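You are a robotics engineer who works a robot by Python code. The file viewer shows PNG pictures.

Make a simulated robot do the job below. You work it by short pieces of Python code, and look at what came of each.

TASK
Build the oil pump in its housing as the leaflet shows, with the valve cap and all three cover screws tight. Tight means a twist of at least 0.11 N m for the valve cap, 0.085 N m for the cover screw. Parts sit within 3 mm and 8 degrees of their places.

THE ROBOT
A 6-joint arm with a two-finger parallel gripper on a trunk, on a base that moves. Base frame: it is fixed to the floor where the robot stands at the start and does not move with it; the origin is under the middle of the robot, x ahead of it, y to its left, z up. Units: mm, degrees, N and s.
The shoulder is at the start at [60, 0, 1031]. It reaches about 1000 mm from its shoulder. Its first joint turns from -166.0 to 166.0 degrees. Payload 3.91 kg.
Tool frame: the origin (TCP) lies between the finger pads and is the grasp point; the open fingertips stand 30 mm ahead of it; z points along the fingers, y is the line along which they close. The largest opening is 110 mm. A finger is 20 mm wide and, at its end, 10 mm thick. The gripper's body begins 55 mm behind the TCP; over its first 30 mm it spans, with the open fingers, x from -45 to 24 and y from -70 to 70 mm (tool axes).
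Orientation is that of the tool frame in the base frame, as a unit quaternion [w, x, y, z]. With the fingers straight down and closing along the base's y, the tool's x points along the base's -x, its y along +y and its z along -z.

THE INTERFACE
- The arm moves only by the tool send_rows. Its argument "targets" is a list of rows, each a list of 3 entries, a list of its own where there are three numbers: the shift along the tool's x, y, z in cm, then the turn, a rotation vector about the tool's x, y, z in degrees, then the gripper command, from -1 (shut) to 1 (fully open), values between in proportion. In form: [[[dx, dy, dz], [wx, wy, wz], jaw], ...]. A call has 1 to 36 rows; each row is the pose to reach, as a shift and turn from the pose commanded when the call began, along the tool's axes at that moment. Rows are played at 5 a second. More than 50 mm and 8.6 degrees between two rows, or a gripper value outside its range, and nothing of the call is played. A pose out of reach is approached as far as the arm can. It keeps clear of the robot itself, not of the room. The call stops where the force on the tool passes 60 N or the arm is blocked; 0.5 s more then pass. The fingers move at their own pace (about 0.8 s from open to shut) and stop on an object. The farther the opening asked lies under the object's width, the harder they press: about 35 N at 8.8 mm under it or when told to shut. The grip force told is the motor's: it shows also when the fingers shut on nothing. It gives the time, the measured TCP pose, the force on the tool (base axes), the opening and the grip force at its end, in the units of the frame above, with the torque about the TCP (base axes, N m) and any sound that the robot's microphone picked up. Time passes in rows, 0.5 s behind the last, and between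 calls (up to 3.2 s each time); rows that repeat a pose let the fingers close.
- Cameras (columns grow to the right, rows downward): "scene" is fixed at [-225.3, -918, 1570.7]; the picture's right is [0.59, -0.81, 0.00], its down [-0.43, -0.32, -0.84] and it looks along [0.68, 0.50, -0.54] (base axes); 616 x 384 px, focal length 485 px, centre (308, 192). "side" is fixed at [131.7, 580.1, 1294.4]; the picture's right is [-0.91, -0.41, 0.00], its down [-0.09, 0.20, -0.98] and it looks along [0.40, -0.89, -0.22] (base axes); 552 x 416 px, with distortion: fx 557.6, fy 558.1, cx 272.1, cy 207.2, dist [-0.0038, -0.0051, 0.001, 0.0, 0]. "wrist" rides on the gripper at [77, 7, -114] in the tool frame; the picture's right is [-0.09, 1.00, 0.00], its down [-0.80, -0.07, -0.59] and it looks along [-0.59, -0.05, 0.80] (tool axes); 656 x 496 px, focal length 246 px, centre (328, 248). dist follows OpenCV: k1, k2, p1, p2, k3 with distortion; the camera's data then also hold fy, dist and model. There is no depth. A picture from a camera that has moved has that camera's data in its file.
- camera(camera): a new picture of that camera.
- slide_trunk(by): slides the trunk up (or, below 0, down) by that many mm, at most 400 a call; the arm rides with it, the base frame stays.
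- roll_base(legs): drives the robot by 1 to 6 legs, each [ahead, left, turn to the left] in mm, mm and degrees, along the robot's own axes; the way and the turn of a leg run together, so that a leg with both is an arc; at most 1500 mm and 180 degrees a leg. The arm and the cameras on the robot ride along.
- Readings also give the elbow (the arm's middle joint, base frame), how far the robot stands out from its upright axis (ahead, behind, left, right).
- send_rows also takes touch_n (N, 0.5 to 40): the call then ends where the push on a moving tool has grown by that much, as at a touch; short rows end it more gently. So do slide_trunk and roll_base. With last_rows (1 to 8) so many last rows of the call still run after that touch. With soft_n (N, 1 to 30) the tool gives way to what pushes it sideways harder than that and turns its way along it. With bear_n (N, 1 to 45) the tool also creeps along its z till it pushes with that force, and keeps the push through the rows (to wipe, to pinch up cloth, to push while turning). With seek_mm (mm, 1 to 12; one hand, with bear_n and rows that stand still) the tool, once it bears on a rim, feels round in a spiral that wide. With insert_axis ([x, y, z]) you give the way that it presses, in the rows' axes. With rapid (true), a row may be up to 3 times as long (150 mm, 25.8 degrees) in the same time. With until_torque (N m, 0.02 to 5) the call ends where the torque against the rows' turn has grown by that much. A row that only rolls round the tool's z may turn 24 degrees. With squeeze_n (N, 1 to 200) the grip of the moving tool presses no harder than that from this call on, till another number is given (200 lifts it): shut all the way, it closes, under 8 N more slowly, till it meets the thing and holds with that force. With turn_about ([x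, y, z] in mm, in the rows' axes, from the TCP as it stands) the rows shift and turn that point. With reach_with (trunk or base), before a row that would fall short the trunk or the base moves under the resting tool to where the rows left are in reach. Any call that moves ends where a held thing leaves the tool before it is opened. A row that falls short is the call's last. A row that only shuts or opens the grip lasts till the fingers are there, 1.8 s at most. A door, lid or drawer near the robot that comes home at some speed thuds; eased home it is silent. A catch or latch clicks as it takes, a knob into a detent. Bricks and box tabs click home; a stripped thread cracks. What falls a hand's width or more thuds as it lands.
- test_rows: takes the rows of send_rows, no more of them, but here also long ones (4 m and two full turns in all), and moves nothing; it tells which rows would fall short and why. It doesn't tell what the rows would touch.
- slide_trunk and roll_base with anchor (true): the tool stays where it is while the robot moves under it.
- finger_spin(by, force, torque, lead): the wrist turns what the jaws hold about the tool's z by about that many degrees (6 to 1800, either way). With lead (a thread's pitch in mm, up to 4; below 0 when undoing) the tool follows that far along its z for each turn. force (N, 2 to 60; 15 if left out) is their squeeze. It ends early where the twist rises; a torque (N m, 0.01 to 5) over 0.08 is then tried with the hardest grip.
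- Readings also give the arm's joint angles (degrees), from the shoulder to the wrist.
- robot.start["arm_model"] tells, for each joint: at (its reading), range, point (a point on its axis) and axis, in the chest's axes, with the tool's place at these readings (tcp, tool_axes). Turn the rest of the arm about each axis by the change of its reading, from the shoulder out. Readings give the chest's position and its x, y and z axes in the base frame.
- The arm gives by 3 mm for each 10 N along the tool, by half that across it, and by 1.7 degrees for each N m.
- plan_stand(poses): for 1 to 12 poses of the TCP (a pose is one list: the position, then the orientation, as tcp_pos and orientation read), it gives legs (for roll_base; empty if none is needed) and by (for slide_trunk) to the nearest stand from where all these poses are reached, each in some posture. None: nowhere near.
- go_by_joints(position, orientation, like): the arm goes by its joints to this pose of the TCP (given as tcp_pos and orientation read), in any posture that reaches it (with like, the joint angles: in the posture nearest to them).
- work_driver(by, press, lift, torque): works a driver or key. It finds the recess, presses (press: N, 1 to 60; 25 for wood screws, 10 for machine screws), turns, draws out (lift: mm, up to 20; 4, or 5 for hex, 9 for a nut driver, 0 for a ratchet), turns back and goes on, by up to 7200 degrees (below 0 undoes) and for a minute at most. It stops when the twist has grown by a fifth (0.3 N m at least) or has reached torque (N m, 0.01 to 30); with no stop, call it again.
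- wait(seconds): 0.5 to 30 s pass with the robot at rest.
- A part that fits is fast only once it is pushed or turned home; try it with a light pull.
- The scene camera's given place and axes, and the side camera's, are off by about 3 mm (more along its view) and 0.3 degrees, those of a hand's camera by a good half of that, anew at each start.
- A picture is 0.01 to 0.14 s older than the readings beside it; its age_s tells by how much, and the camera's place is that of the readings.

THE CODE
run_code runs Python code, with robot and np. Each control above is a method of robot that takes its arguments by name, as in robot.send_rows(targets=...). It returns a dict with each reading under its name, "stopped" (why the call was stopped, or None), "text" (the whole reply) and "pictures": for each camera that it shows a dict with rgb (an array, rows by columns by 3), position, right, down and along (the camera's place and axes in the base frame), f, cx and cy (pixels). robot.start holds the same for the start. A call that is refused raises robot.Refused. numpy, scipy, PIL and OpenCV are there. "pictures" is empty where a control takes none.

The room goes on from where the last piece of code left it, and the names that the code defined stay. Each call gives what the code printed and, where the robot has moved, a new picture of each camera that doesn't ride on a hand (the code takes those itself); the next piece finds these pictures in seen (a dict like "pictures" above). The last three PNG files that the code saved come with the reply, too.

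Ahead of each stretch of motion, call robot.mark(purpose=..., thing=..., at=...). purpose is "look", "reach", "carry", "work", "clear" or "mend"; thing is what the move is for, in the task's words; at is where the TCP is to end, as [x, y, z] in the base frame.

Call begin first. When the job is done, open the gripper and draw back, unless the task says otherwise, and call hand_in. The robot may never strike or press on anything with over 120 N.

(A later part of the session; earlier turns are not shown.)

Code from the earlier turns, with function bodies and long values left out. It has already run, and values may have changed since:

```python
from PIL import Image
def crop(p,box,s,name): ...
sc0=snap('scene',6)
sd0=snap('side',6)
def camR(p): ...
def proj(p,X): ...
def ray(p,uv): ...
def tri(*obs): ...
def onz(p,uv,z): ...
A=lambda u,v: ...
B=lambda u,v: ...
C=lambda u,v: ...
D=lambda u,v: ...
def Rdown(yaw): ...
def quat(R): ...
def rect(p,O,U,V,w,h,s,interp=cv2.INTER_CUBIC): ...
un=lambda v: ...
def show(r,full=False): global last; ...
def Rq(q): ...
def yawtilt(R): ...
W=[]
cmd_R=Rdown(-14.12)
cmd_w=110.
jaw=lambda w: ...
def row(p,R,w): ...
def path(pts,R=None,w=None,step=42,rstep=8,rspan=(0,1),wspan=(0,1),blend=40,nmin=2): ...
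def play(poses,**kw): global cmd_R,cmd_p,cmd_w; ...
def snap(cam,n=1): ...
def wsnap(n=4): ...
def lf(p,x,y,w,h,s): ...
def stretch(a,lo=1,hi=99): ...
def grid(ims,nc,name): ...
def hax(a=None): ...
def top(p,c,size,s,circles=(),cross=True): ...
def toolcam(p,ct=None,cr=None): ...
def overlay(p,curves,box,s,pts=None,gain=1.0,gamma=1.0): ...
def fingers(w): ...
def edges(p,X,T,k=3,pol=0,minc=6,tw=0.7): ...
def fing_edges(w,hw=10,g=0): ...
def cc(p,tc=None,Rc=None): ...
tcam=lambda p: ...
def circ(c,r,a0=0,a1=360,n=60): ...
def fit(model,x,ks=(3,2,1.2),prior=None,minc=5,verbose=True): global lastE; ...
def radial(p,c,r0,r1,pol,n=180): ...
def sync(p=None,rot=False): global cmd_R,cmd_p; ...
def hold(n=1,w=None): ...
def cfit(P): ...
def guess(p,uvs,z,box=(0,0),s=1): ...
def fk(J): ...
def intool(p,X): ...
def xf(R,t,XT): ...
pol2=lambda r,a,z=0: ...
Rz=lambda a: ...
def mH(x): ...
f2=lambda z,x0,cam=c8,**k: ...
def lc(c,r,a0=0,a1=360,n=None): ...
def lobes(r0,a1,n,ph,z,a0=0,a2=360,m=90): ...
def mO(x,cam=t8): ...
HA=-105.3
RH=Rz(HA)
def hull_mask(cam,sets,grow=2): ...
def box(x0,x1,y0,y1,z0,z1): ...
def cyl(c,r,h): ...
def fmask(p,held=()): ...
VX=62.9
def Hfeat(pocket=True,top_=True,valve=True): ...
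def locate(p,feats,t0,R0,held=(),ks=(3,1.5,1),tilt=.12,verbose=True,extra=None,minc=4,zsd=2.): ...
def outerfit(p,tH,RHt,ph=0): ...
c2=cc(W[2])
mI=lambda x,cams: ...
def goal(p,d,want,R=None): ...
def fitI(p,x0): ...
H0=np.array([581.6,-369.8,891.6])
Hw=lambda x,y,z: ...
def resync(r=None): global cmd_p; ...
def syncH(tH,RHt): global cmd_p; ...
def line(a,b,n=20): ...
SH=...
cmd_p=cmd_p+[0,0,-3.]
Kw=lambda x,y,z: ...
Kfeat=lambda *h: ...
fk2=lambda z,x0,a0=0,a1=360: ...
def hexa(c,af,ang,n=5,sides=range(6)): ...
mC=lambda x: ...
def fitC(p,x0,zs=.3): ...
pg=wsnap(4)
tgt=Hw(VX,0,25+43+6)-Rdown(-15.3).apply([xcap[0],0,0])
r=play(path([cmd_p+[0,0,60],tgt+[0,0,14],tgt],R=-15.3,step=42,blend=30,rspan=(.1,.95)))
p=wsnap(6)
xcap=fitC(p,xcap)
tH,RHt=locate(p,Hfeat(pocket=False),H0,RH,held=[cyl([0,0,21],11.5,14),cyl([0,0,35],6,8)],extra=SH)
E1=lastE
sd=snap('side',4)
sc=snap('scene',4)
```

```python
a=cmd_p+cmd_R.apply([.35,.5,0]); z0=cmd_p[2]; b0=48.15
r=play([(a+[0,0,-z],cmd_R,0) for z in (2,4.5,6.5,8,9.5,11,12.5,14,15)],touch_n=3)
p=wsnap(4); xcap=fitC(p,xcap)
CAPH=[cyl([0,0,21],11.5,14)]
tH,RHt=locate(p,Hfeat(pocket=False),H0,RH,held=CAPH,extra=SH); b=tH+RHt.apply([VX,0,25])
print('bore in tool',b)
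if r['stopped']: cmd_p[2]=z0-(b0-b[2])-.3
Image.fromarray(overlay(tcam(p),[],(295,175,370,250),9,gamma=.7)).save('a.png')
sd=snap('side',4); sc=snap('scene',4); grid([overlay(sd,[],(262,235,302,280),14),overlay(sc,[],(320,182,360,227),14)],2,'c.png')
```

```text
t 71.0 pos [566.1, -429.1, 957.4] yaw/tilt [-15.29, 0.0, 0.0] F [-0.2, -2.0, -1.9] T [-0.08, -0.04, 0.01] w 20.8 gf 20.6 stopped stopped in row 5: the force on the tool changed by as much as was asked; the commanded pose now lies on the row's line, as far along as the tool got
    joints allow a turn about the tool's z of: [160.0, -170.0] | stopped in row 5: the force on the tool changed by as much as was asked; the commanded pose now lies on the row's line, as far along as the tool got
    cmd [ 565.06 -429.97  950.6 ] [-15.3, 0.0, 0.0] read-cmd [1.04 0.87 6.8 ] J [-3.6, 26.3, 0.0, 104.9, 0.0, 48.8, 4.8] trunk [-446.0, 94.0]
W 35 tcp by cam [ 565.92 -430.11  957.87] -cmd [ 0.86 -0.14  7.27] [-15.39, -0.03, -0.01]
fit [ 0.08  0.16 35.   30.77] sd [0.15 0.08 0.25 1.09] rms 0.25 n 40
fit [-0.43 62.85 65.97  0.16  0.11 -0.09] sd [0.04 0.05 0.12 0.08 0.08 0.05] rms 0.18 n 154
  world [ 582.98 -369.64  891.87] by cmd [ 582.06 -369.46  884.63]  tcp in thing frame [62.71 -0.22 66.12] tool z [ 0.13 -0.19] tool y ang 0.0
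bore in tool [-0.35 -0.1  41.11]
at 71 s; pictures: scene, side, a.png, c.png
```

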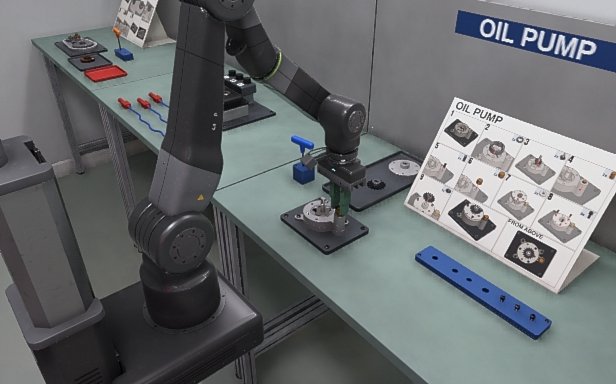

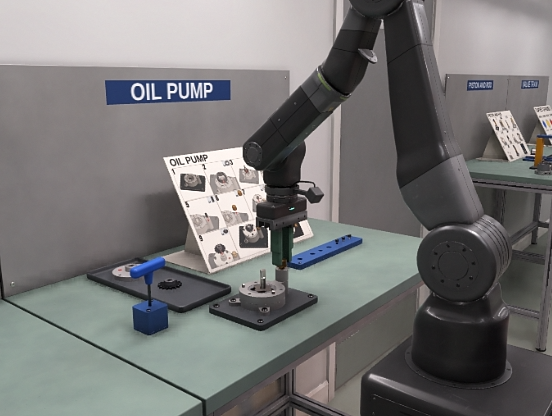

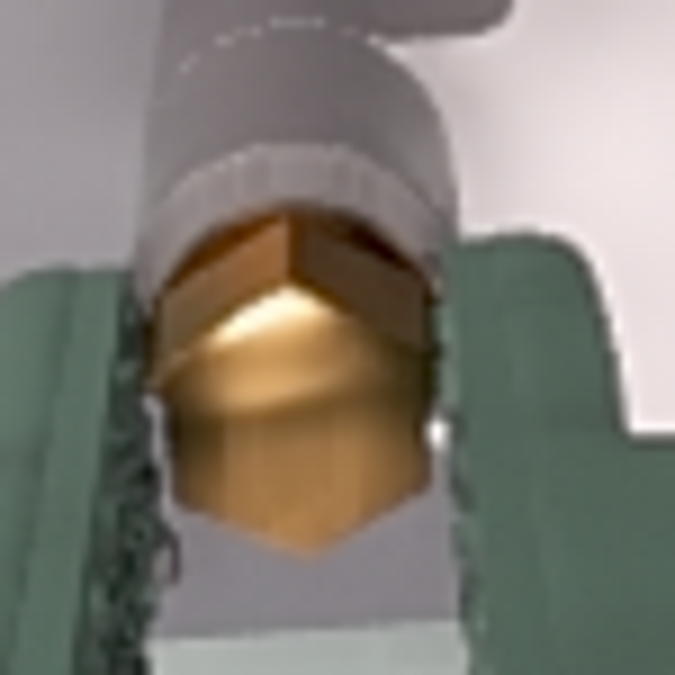

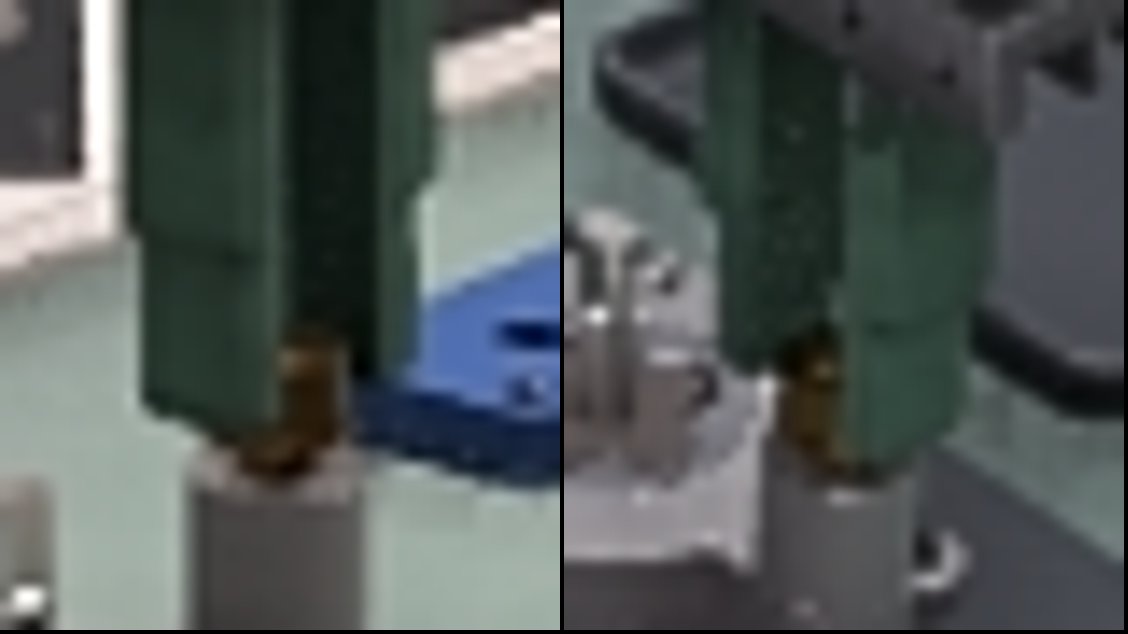

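```python
robot.mark(purpose='work',thing='valve cap',at=Hw(VX,0,25+34.7).tolist())
def spin(total,n,w=None,dz=0): return [(cmd_p+[0,0,-dz*k/n],cmd_R*Rz(total*k/n),cmd_w if w is None else w) for k in range(1,n+1)]
r=play(spin(155,8),bear_n=3,until_torque=0.12)
p=wsnap(4); xcap=fitC(p,xcap)
tH,RHt=locate(p,Hfeat(pocket=False),H0,RH,held=CAPH,extra=SH); b=tH+RHt.apply([VX,0,25])
print('bore in tool',b)
Image.fromarray(overlay(tcam(p),[],(180,110,380,260),5,gamma=.7)).save('a.png')
```

```text
t 73.0 pos [565.9, -429.3, 956.8] yaw/tilt [-170.6, 0.25, -0.21] F [3.8, -2.8, 3.4] T [-0.02, -0.02, 0.02] w 20.8 gf 20.7 stopped None
    joints allow a turn about the tool's z of: [10.0, -330.0]
    cmd [ 565.06 -429.97  958.26] [-170.3, 0.0, 0.0] read-cmd [ 0.84  0.67 -1.46] J [-3.7, 26.3, 0.0, 105.0, -0.1, 48.3, 160.2] trunk [-446.0, 94.0]
W 36 tcp by cam [ 566.84 -430.82  958.46] -cmd [ 1.78 -0.85  0.2 ] [-170.41, 0.27, -0.2]
fit [-0.14  0.03 35.19 31.05] sd [0.14 0.09 0.25 1.34] rms 0.25 n 37
fit [ 25.76 -57.12  65.25  -0.05   0.08   0.06] sd [0.03 0.04 0.09 0.08 0.08 0.05] rms 0.17 n 178
  world [ 583.03 -370.42  893.08] by cmd [ 580.83 -369.32  893.02]  tcp in thing frame [62.44  0.19 65.46] tool z [0.2  0.36] tool y ang -155.17
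bore in tool [-0.54  0.11 40.46]
at 73 s; pictures: scene, side, a.png
```

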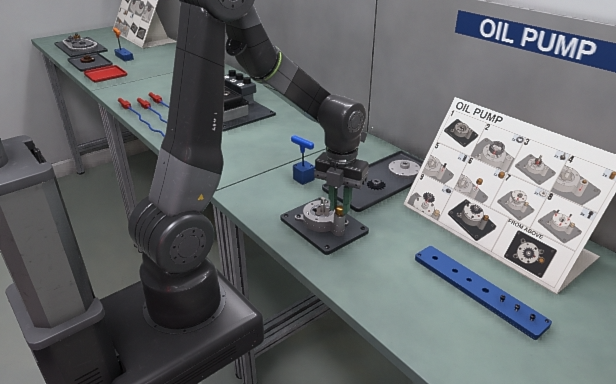

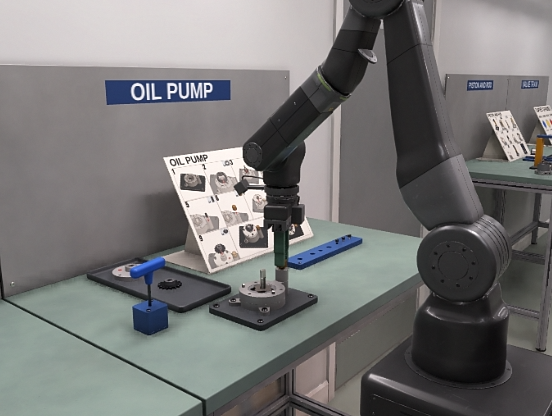

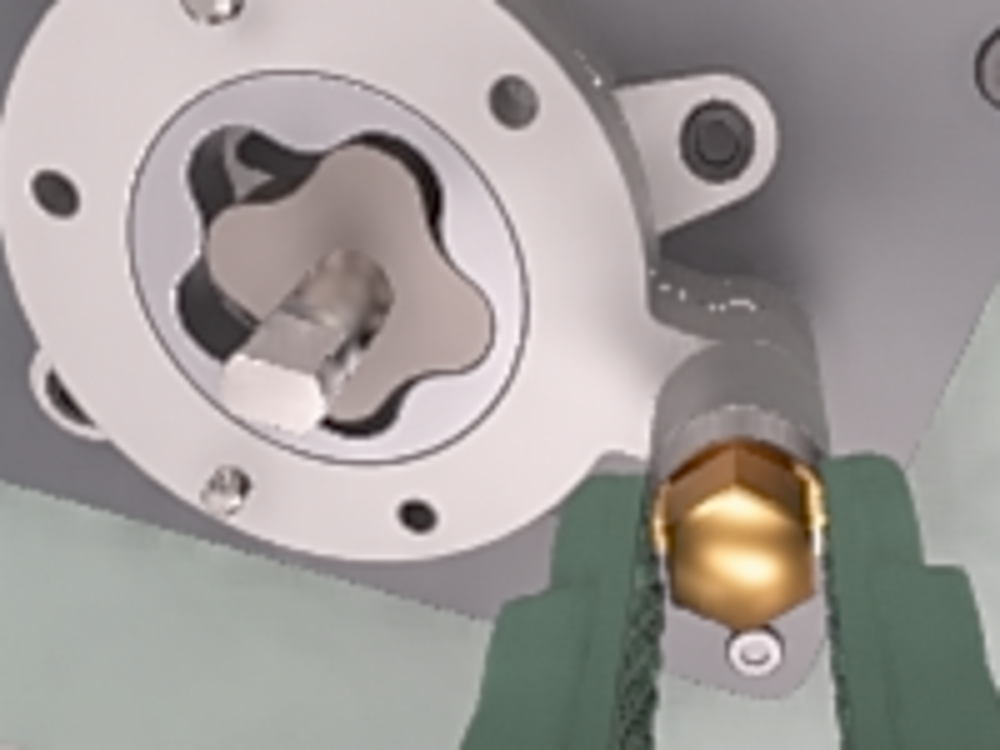

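```python
r=robot.finger_spin(by=900,force=15,torque=0.16,lead=1.5); show(r); print(r['joint angles'])
def rebase():
    global cmd_p,cmd_R,cmd_w
    p=wsnap(4); cmd_p=(p['tc']+p['tcp'])/2; cmd_R=Rdown(yawtilt(p['Rc'])[0]+.07); p['cmd_p']=cmd_p.copy(); p['cmd_R']=cmd_R; return p
p=rebase(); cmd_w=r['grip_width']
tH,RHt=locate(p,Hfeat(pocket=False),H0,RH,held=CAPH,extra=SH); b=tH+RHt.apply([VX,0,25])
print('bore in tool',b)
Image.fromarray(overlay(tcam(p),[xf(RHt,tH,lc([VX,0,25+13.4],10.9))[0]],(260,140,400,260),7,gamma=.7)).save('a.png')
sd=snap('side',4); sc=snap('scene',4); grid([overlay(sd,[],(262,240,302,285),14),overlay(sc,[],(320,187,360,232),14)],2,'c.png')
```

```text
t 116.3 pos [565.1, -431.4, 953.0] yaw/tilt [9.65, -0.96, 0.49] F [0.3, -0.4, 0.3] T [0.02, 0.04, 0.0] w 32.9 gf 0.1 stopped None
    mean force: [0.59, -0.63, -0.72] | fingers rolled: 900.0 | strokes: 7
[-3.4, 27.3, 0.0, 104.4, 0.4, 49.3, -20.7]
W 37 tcp by cam [ 565.97 -431.    953.21] -cmd [ 0.91 -1.03 -5.06] [9.56, -0.86, 0.46]
fit [-26.91  56.57  61.61   0.16   0.11  -0.12] sd [0.07 0.05 0.14 0.1  0.07 0.06] rms 0.18 n 127
  world [ 582.19 -370.25  891.83] by cmd [ 582.6  -370.92  891.49]  tcp in thing frame [62.75  0.69 61.5 ] tool z [-0.1  -1.11] tool y ang 24.97
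bore in tool [ 0.08 -0.2  36.5 ]
at 116 s; pictures: scene, side, a.png, c.png
```

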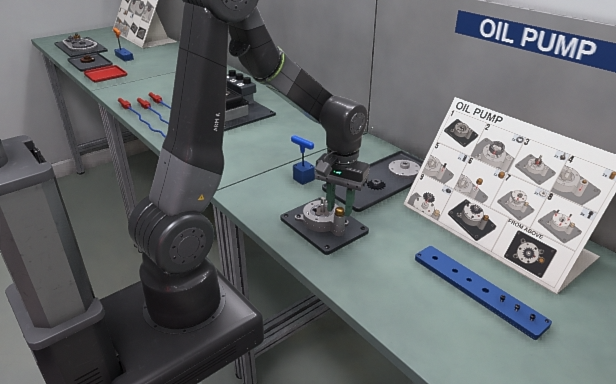

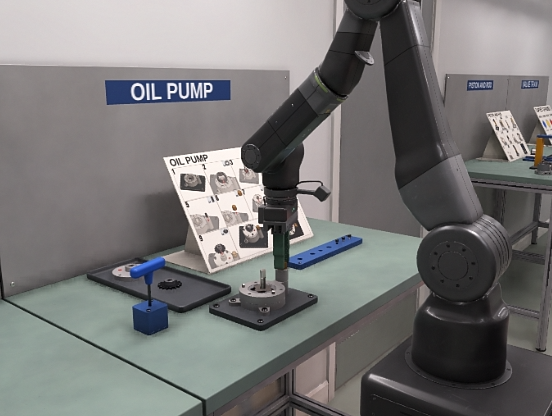

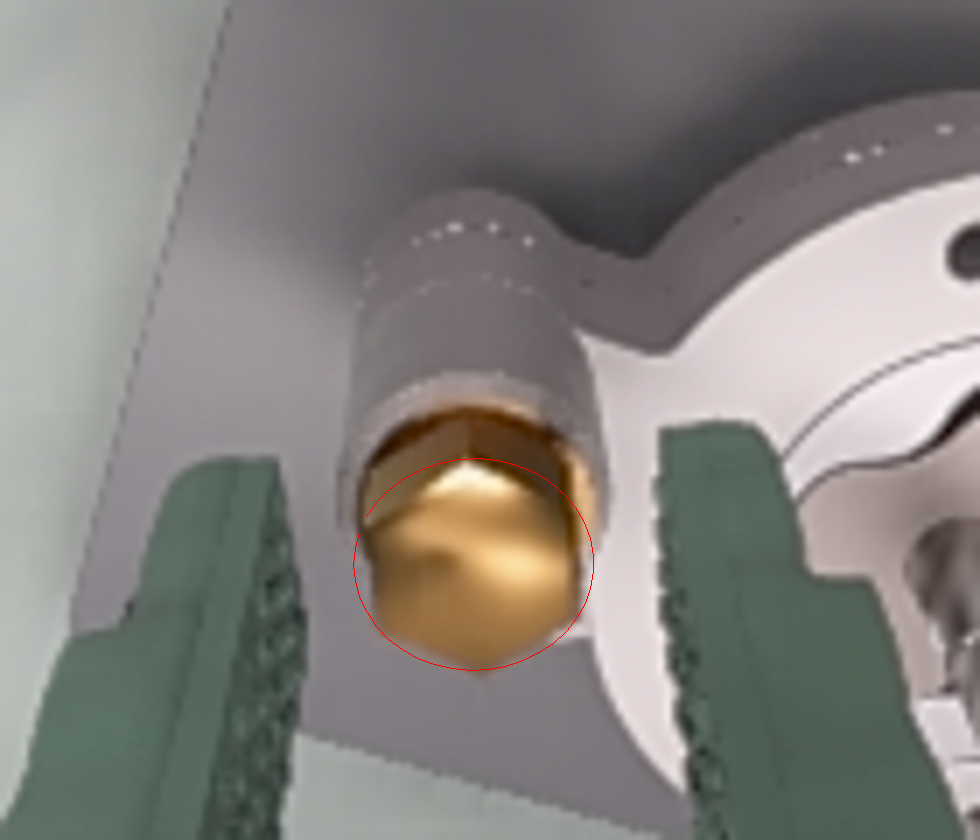

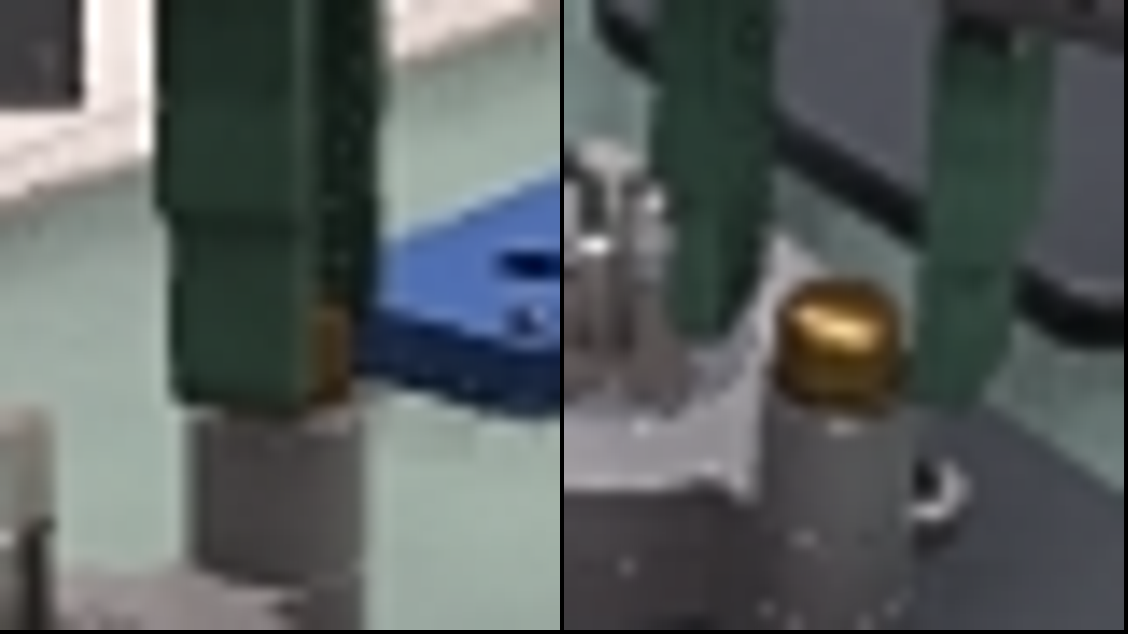

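```python
r=robot.finger_spin(by=720,force=15,torque=0.16,lead=1.5); show(r); print(r['joint angles'])
def rebase():
    global cmd_p,cmd_R,cmd_w
    p=wsnap(4); cmd_p=(p['tc']+p['tcp'])/2; cmd_R=Rz(.07)*p['Rc']; p['cmd_p']=cmd_p.copy(); p['cmd_R']=cmd_R; return p
p=rebase(); cmd_w=r['grip_width']
tH,RHt=locate(p,Hfeat(pocket=False),H0,RH,held=CAPH,extra=SH); b=tH+RHt.apply([VX,0,25])
print('bore in tool',b)
Image.fromarray(overlay(tcam(p),[xf(RHt,tH,lc([VX,0,25+13.4],10.9))[0]],(260,140,400,260),7,gamma=.7)).save('a.png')
sd=snap('side',4); sc=snap('scene',4); grid([overlay(sd,[],(262,240,302,285),14),overlay(sc,[],(320,187,360,232),14)],2,'c.png')
```

```text
t 138.2 pos [565.3, -431.2, 952.1] yaw/tilt [-2.17, -1.02, 0.59] F [0.1, -0.4, -0.5] T [0.02, 0.02, 0.0] w 33.4 gf 0.1 stopped the twist at the wrist rose to the torque asked for
    mean force: [-0.47, -0.66, -0.49] | fingers rolled: 193.0 | strokes: 5 | stopped: the twist at the wrist rose to the torque asked for
[-3.4, 27.4, 0.0, 104.4, 0.3, 49.2, -8.7]
W 38 tcp by cam [ 567.2  -430.97  952.95] -cmd [ 1.66  0.23 -0.15] [-2.14, -0.89, 0.4]
fit [-14.53  61.14  60.68   0.25   0.16   0.02] sd [0.06 0.06 0.16 0.08 0.09 0.06] rms 0.21 n 143
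  world [ 583.06 -369.99  892.44] by cmd [ 582.03 -370.09  892.01]  tcp in thing frame [62.82  1.04 60.69] tool z [ 0.01 -1.22] tool y ang 13.13
bore in tool [ 0.29 -0.   35.7 ]
at 138 s; pictures: scene, side, a.png, c.png
```

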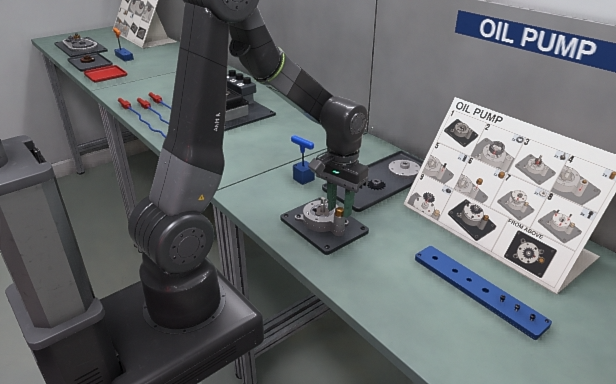

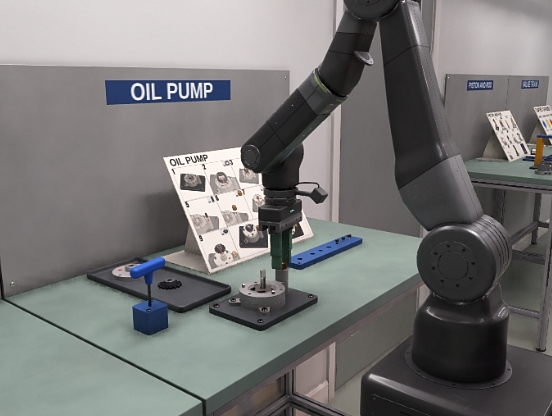

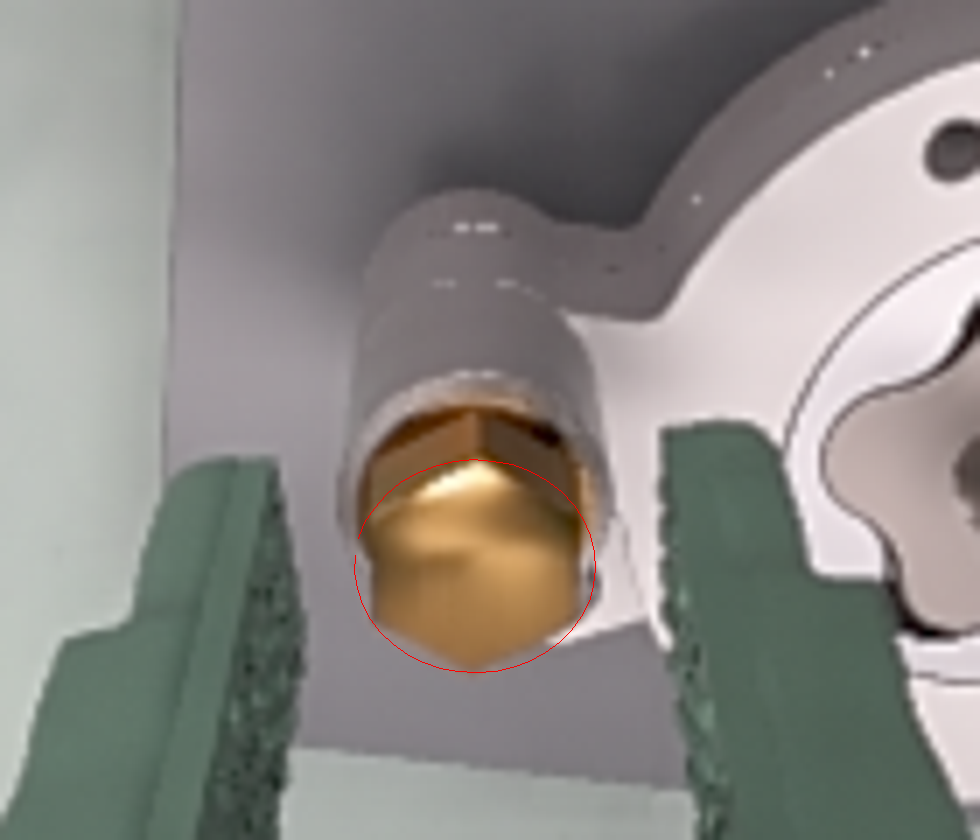

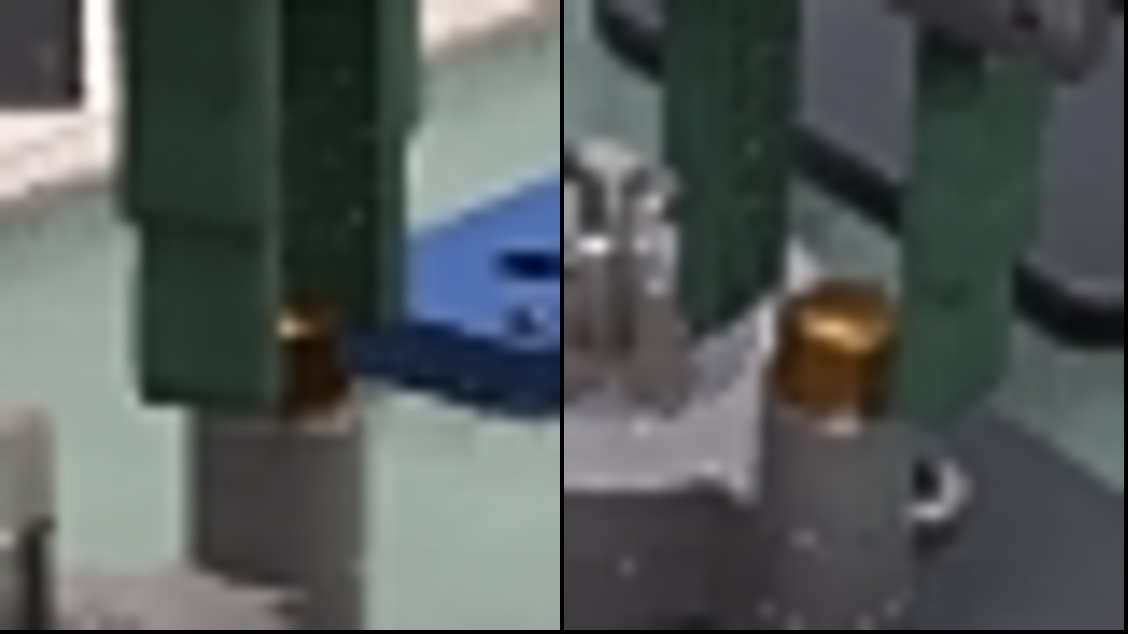

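```python
wc=np.array([578.2,-781,1104.5]); ang=np.radians(-14.1-31.8); rightv=np.array([np.sin(ang),-np.cos(ang),0])
print([(d,proj(sc0,wc+rightv*d)[0].round()) for d in (0,40,60,80,100)])
def Cfeat(z=0): return [lc([0,0,z],45.7,n=100)]+[lc(pol2(38,a,z),3.3,n=16) for a in(60,180,300,120,255)]
mCv=lambda x,c:[(c,*xf(Rz(HA+x[3]),x[:3],f),0) for f in Cfeat()]
xv=fit(lambda x:mCv(x,c2),[938,-418,864,123.5],ks=(3,2,1.2))
Image.fromarray(overlay(c2,[m[1] for m in mCv(xv,c2)]+[xf(Rz(HA+xv[3]),xv[:3],lc([3,0,z],13))[0] for z in (0,13)],(295,220,365,275),14)).save('a.png')
RC=Rz(HA+xv[3]); CB=xv[:3]+RC.apply([3,0,0]); print(CB)
pp=path([cmd_p+[0,0,35],[CB[0]-20,CB[1],975],[CB[0],CB[1],925]],R=18,w=38,blend=25,rspan=(.08,.9),wspan=(.1,1))
print(robot.test_rows(targets=[row(*q) for q in pp]+[row(CB+[0,0,z],Rdown(18),38) for z in (30,90)])['text'])
grid([overlay(sd0,[],(100,250,160,290),11),overlay(sc0,[],(375,148,435,188),11)],2,'c.png')
```

```text
[(0, array([511., 192.])), (40, array([522., 205.])), (60, array([528., 211.])), (80, array([534., 218.])), (100, array([541., 225.]))]
fit [ 936.28 -416.96  869.23  124.2 ] sd [0.33 0.13 0.47 0.19] rms 0.17 n 180
[ 939.12 -415.99  869.23]
every row is in reach
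at 138 s; pictures: scene, side, a.png, c.png
```

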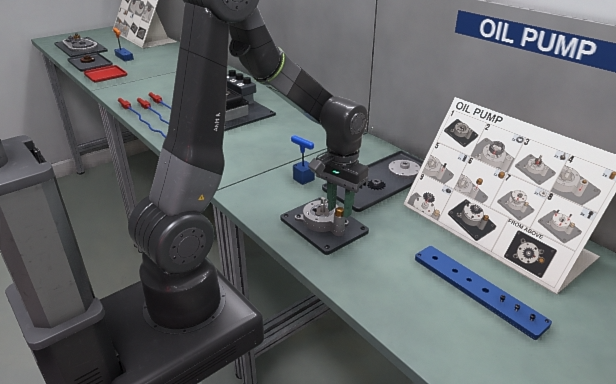

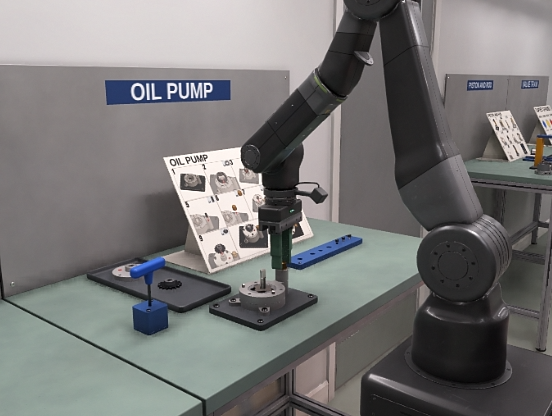

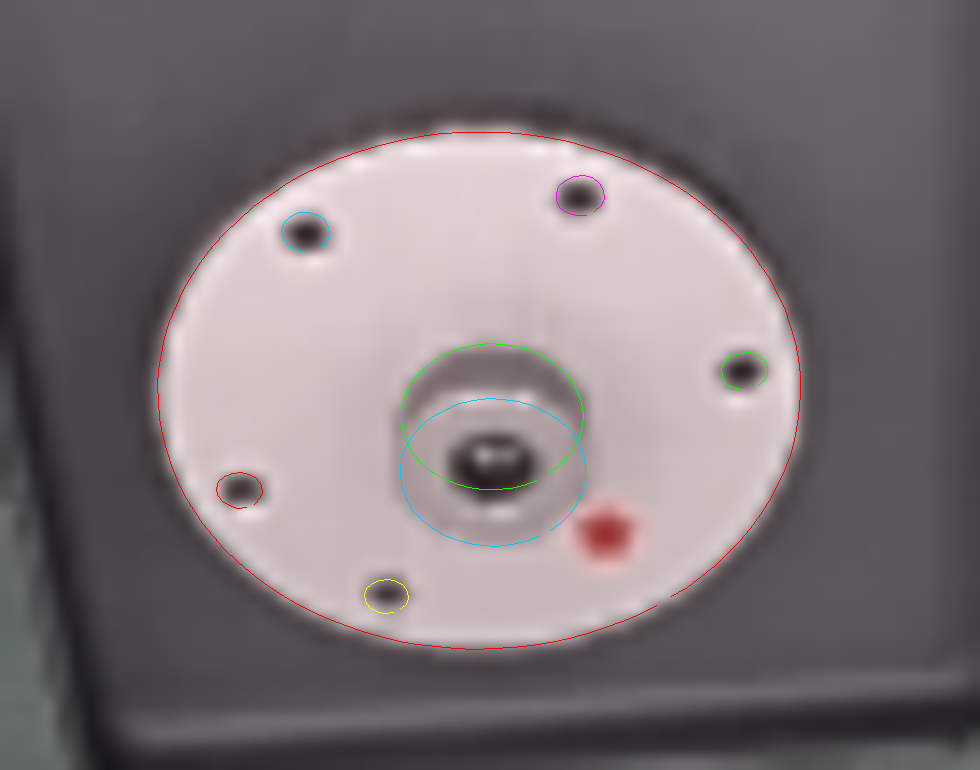

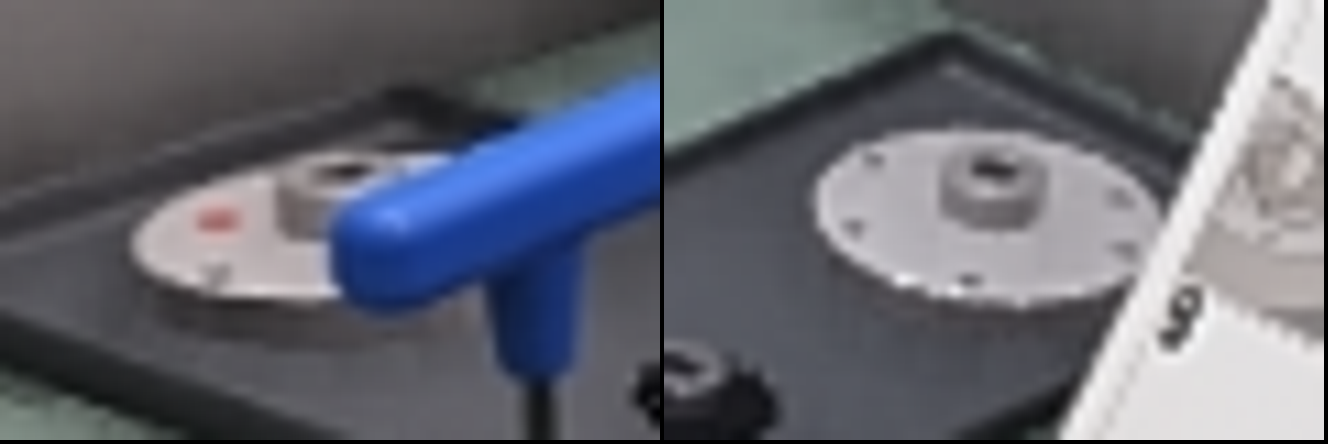

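```python
CB=np.array([941.2,-416.7,865.5]); C0=CB-RC.apply([3,0,0])
robot.mark(purpose='reach',thing='cover',at=[CB[0],CB[1],898])
r=play(path([cmd_p+[0,0,35],[CB[0]-8,CB[1],960],[CB[0],CB[1],922]],R=18.9,w=38,blend=25,rspan=(.08,.9),wspan=(.1,1)))
p=wsnap(6); crop(p,(0,0,656,496),1.5,'w.png')
BOSS=[cyl([3,0,0],13,12)]
tC,RCt=locate(p,Cfeat(),C0,RC,extra=BOSS,ks=(4,2,1.2))
Image.fromarray(overlay(tcam(p),[xf(RCt,tC,f)[0] for f in Cfeat()+[lc([3,0,12],13),lc([3,0,12],6.3)]],(250,120,410,270),7,gamma=.9)).save('a.png')
```

```text
t 141.5 pos [942.1, -419.6, 923.6] yaw/tilt [18.53, -0.06, 0.34] F [-0.6, -0.1, 0.6] T [-0.02, 0.03, 0.01] w 38.3 gf 0.1 stopped None
    joints allow a turn about the tool's z of: [190.0, -150.0]
    cmd [ 941.2 -416.7  922. ] [18.9, 0.0, 0.0] read-cmd [ 0.9 -2.9  1.6] J [-9.7, 71.9, 0.0, 23.2, 0.2, 84.9, -23.0] trunk [-446.0, 94.0]
W 39 tcp by cam [ 942.38 -418.65  921.78] -cmd [ 1.18 -1.95 -0.22] [18.45, 0.01, 0.21]
fit [ 2.43  1.74 57.22 -0.04 -0.06  0.21] sd [0.04 0.03 0.1  0.1  0.09 0.06] rms 0.13 n 130
  world [ 939.54 -417.56  864.57] by cmd [ 938.34 -415.84  864.78]  tcp in thing frame [ 2.39 -2.   57.21] tool z [0.02 0.24] tool y ang -90.65
at 141 s; pictures: scene, side, w.png, a.png
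```

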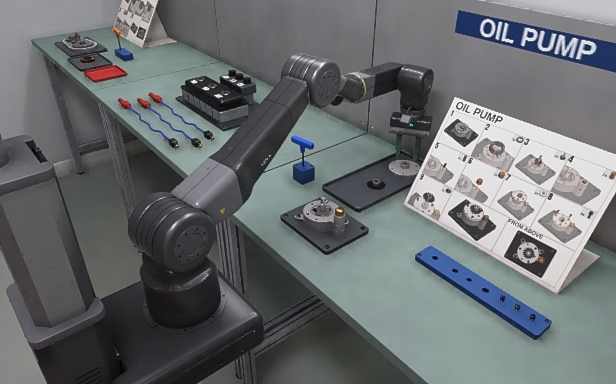

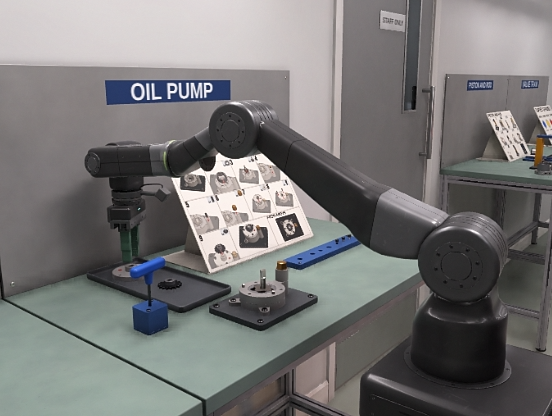

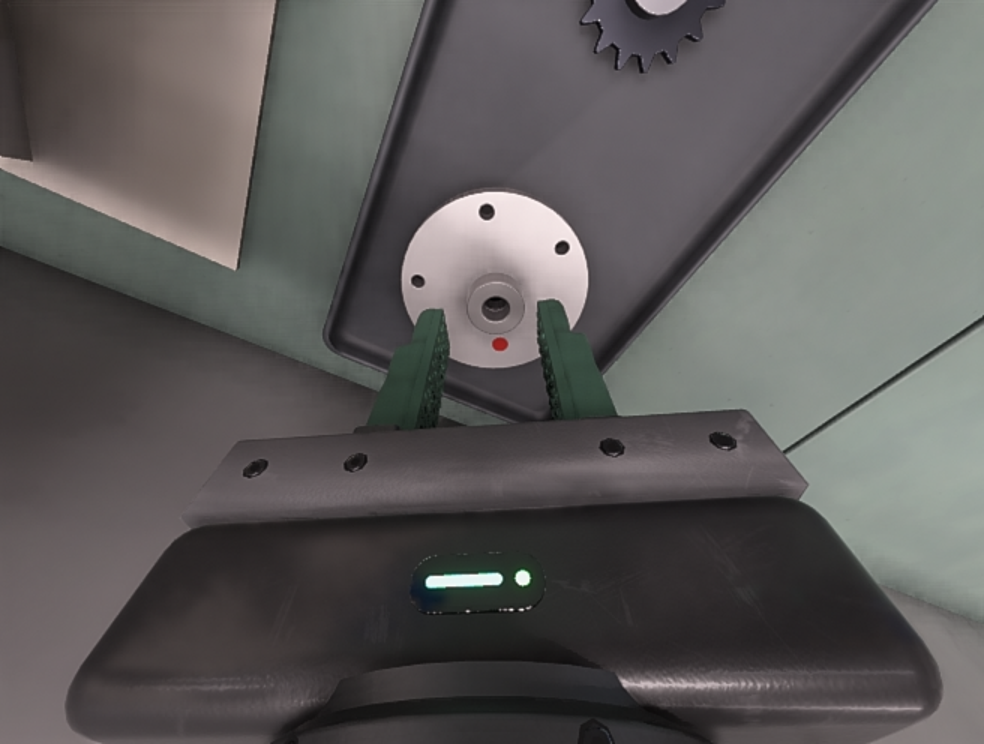

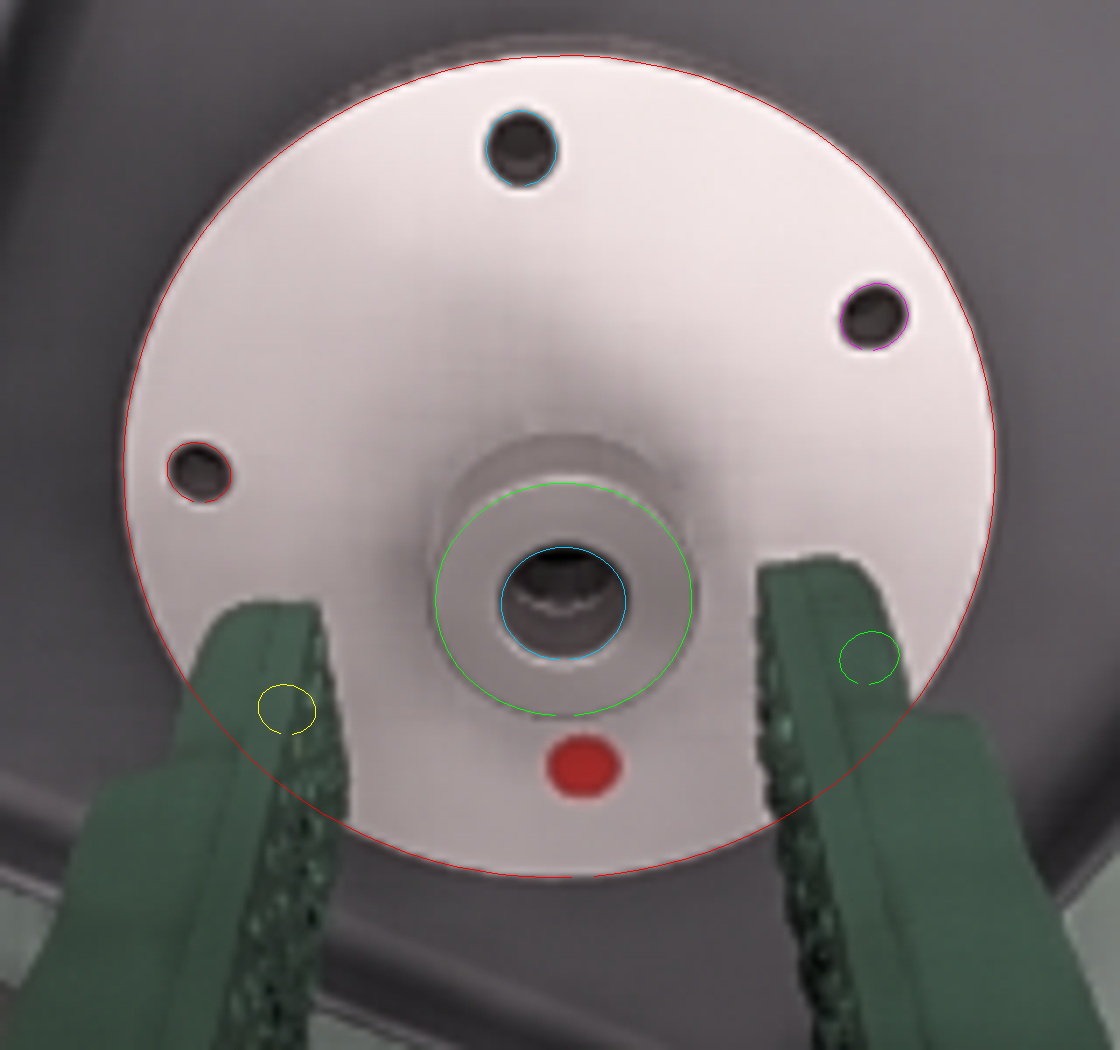

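```python
C0=p['tc']+p['Rc'].apply(tC); RC=Rz(HA+124.4)
tgt=goal(p,tC+RCt.apply([3,0,0]),[0,0,32.3]); print(tgt)
r=play(path([tgt+[0,0,14],tgt],step=12,blend=8),touch_n=4)
p=wsnap(4); BOSS=[cyl([3,0,0],13.8,12)]
tC,RCt=locate(p,Cfeat(),C0,RC,extra=BOSS,ks=(4,2,1.2)); d=tC+RCt.apply([3,0,0]); print(d)
if r['stopped'] is None and np.abs(d[:2]).max()<2.5:
    r=play(hold(1,0),squeeze_n=200); p=wsnap(4)
    tC,RCt=locate(p,Cfeat(),C0,RC,extra=BOSS,ks=(4,2,1.2),tilt=2); print(tC+RCt.apply([3,0,0]))
Image.fromarray(overlay(tcam(p),[xf(RCt,tC,f)[0] for f in Cfeat()],(240,130,420,290),5,gamma=.9)).save('a.png')
```

```text
[ 941.19 -414.63  897.09]
t 143.0 pos [941.4, -416.3, 897.2] yaw/tilt [18.53, -0.06, 0.34] F [0.1, 0.3, -0.7] T [-0.01, -0.05, -0.01] w 38.3 gf 0.0 stopped None
    joints allow a turn about the tool's z of: [190.0, -150.0]
    cmd [ 941.19 -414.63  897.09] [18.9, 0.0, 0.0] read-cmd [ 0.21 -1.67  0.11] J [-9.9, 73.1, 0.0, 24.7, 0.2, 82.1, -22.8] trunk [-446.0, 94.0]
W 40 tcp by cam [ 941.13 -414.19  898.19] -cmd [-0.06  0.44  1.1 ] [18.55, 0.0, 0.28]
fit [ 3.31 -0.85 31.93 -0.01 -0.06  0.09] sd [0.03 0.03 0.1  0.09 0.11 0.06] rms 0.14 n 109
  world [ 938.26 -415.89  866.25] by cmd [ 938.34 -416.5   865.16]  tcp in thing frame [ 3.3   0.66 31.93] tool z [0.03 0.27] tool y ang -90.65
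[ 0.31 -0.81 31.93]
t 143.7 pos [941.9, -416.7, 897.7] yaw/tilt [18.53, -0.15, 0.21] F [0.0, 1.2, -0.6] T [-0.09, -0.02, -0.01] w 27.4 gf 35.3 stopped None
    mean force: [-0.08, -0.07, 0.16] | joints allow a turn about the tool's z of: [190.0, -150.0]
    cmd [ 941.19 -414.63  897.09] [18.9, 0.0, 0.0] read-cmd [ 0.71 -2.07  0.61] J [-9.8, 73.2, 0.0, 24.5, 0.3, 82.4, -22.8] trunk [-446.0, 94.0]
W 41 tcp by cam [ 940.72 -416.89  897.43] -cmd [-0.48 -2.26  0.34] [18.43, -0.12, 0.31]
fit [ 3.25 -0.01 32.15 -0.02 -0.02 -0.01] sd [0.04 0.03 0.1  0.15 0.35 0.06] rms 0.12 n 109
  world [ 937.56 -417.75  865.28] by cmd [ 938.12 -415.69  864.93]  tcp in thing frame [ 3.27 -0.22 32.15] tool z [-0.04  0.35] tool y ang -90.66
[ 0.25  0.03 32.15]
at 144 s; pictures: scene, side, a.png
```

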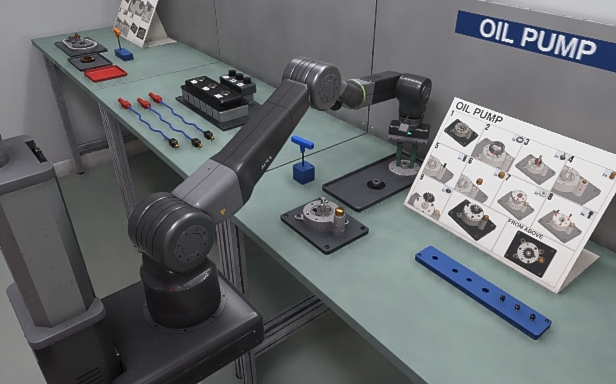

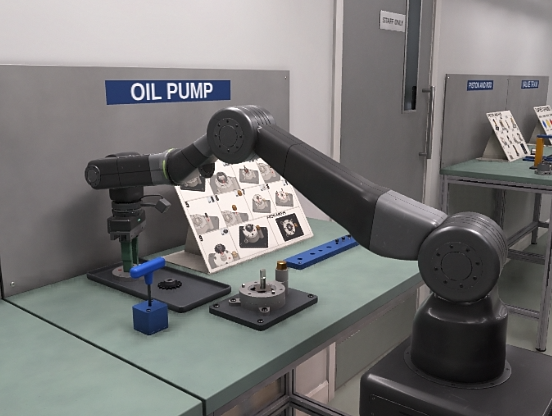

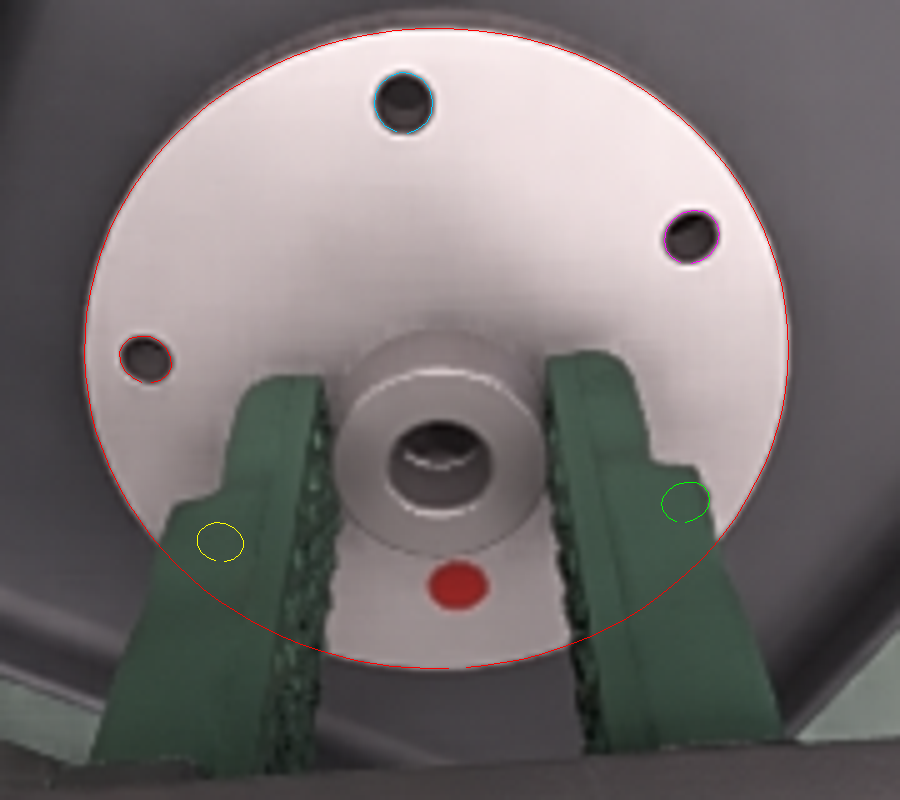

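```python
HV={}
for i,held in ((8,[cyl([1.3,0,22.6],28.5,14)]),(9,[cyl([1.3,0,22.6],28.5,14)]),(11,[]),(15,[cyl([.9,0,56],21,14)]),(16,[]),(21,[cyl([0,0,22],6,20)]),(34,CAPH),(36,CAPH)):
    HV[i]=(*locate(W[i],Hfeat(pocket=False),H0,RH,held=held,extra=SH if i>16 else None,verbose=False),held)
def Pfeat(x):
    F=[lc(pol2(x[0+k],x[3+k],x[6]),x[7],a-75,a+75,22) for k,a in enumerate((35,140,225))]
    F+=[line([x[8]+10,x[10],x[12]],[x[9]-10,x[10],x[12]],50),line([x[8]+10,x[11],x[12]],[x[9]-10,x[11],x[12]],50),line([x[8],-60,x[12]],[x[8],60,x[12]],40),line([x[9],-60,x[12]],[x[9],60,x[12]],40)]
    return F
cat=lambda F:(np.concatenate([f[0] for f in F]),np.concatenate([f[1] for f in F]))
BODY=[cyl([0,0,-29],45.7,29),cyl([VX,0,-29],13.3,68)]
xp=np.array([58,58,58,35,140,225,-22,8.7,-79,98.7,69,-69,-29])
OK={}
for i,(t_,R_,held) in HV.items():
    m=fmask(W[i],held+[R_.apply(e)+t_ for e in BODY]); uv=proj(tcam(W[i]),R_.apply(cat(Pfeat(xp))[0])+t_)
    ok=(uv[:,0]>3)&(uv[:,1]>3)&(uv[:,0]<652)&(uv[:,1]<490); ok[ok]=m[uv[ok,1].astype(int),uv[ok,0].astype(int)]==0; OK[i]=ok
def mP(x):
    X,T=cat(Pfeat(x)); return [(tcam(W[i]),*xf(R_,t_,(X[OK[i]],T[OK[i]])),0) for i,(t_,R_,h) in HV.items()]
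xp=fit(mP,xp,ks=(4,2,1.2))
t_,R_,_=HV[15]
Image.fromarray(overlay(tcam(W[15]),[xf(R_,t_,f)[0] for f in Pfeat(xp)],(200,40,450,260),4,gamma=.9)).save('b.png')
robot.mark(purpose='carry',thing='cover',at=Hw(3.2,0,41).tolist())
tgt=Hw(3.2,0,38.5+41.2+6)
r=play(path([cmd_p+[0,0,25],[880,-410,965],tgt+[0,0,14],tgt],R=-105.9,step=36,blend=30,rspan=(.1,.95)))
p=wsnap(6)
def inhand(p,feats,t,R,**k): return locate(p,feats,p['tc']+p['Rc'].apply(t),p['Rc']*R,**k)
tC,RCt=inhand(p,Cfeat(),tC,RCt,extra=BOSS,tilt=2,ks=(2,1.2))
def locH2(p,held,F=None,**k):
    F=Hfeat(pocket=False,valve=False) if F is None else F
    t0=intool(p,H0);R0=p['Rc'].inv()*RH
    m=hull_mask(tcam(p),[R0.apply(e)+t0 for e in BODY],3); X,T=cat(Pfeat(xp)); uv=proj(tcam(p),R0.apply(X)+t0)
    ok=(uv[:,0]>3)&(uv[:,1]>3)&(uv[:,0]<652)&(uv[:,1]<490); ok[ok]=m[uv[ok,1].astype(int),uv[ok,0].astype(int)]==0
    return locate(p,F+[(X[ok],T[ok])],H0,RH,held=held,**k)
tH,RHt=locH2(p,[RCt.apply(cyl([0,0,-9],45.7,9))+tC])
def rel():
    Q=RHt.inv()*RCt; print('cover bore bottom in housing',RHt.inv().apply(tC+RCt.apply([3,0,-9])-tH),'rot',Q.as_rotvec(degrees=True))
rel()
Image.fromarray(overlay(tcam(p),[],(200,40,450,280),4.5,gamma=.9,pts=lastE)).save('a.png')
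```

```text
fit [ 57.95  57.93  57.93  35.02 139.96 224.98 -21.88   9.06 -76.95  99.62  69.54 -69.71 -29.36] sd [0.05 0.05 0.04 0.04 0.03 0.02 0.05 0.03 0.05 0.03 0.02 0.02 0.05] rms 0.25 n 1043
t 148.9 pos [581.1, -371.5, 977.2] yaw/tilt [-106.26, 0.09, 0.07] F [-0.1, -0.4, -1.8] T [-0.01, -0.01, -0.03] w 27.3 gf 35.2 stopped None
    joints allow a turn about the tool's z of: [60.0, -270.0]
    cmd [ 580.76 -372.89  977.3 ] [-105.9, -0.0, 0.0] read-cmd [ 0.34  1.39 -0.1 ] J [-12.3, 24.0, 0.0, 103.9, 0.1, 52.0, 104.4] trunk [-446.0, 94.0]
W 42 tcp by cam [ 581.02 -372.52  977.96] -cmd [0.26 0.36 0.66] [-106.24, 0.08, 0.07]
fit [ 3.17 -0.02 32.24  0.22  0.06  0.07] sd [0.04 0.03 0.1  0.14 0.32 0.06] rms 0.11 n 109
  world [ 581.93 -369.43  945.73] by cmd [ 581.6  -369.83  945.06]  tcp in thing frame [ 3.16 -0.09 32.24] tool z [0.02 0.13] tool y ang -90.73
fit [ 3.48  0.38 84.93 -0.04 -0.13  0.11] sd [0.03 0.05 0.13 0.06 0.08 0.04] rms 0.21 n 154
  world [ 582.48 -369.18  893.04] by cmd [ 582.07 -369.65  892.37]  tcp in thing frame [ 3.8  -0.6  84.92] tool z [-0.22  0.1 ] tool y ang -91.05
cover bore bottom in housing [ 3.46 -0.53 43.68] rot [-0.03  0.24 -0.32]
at 149 s; pictures: scene, side, b.png, a.png
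```

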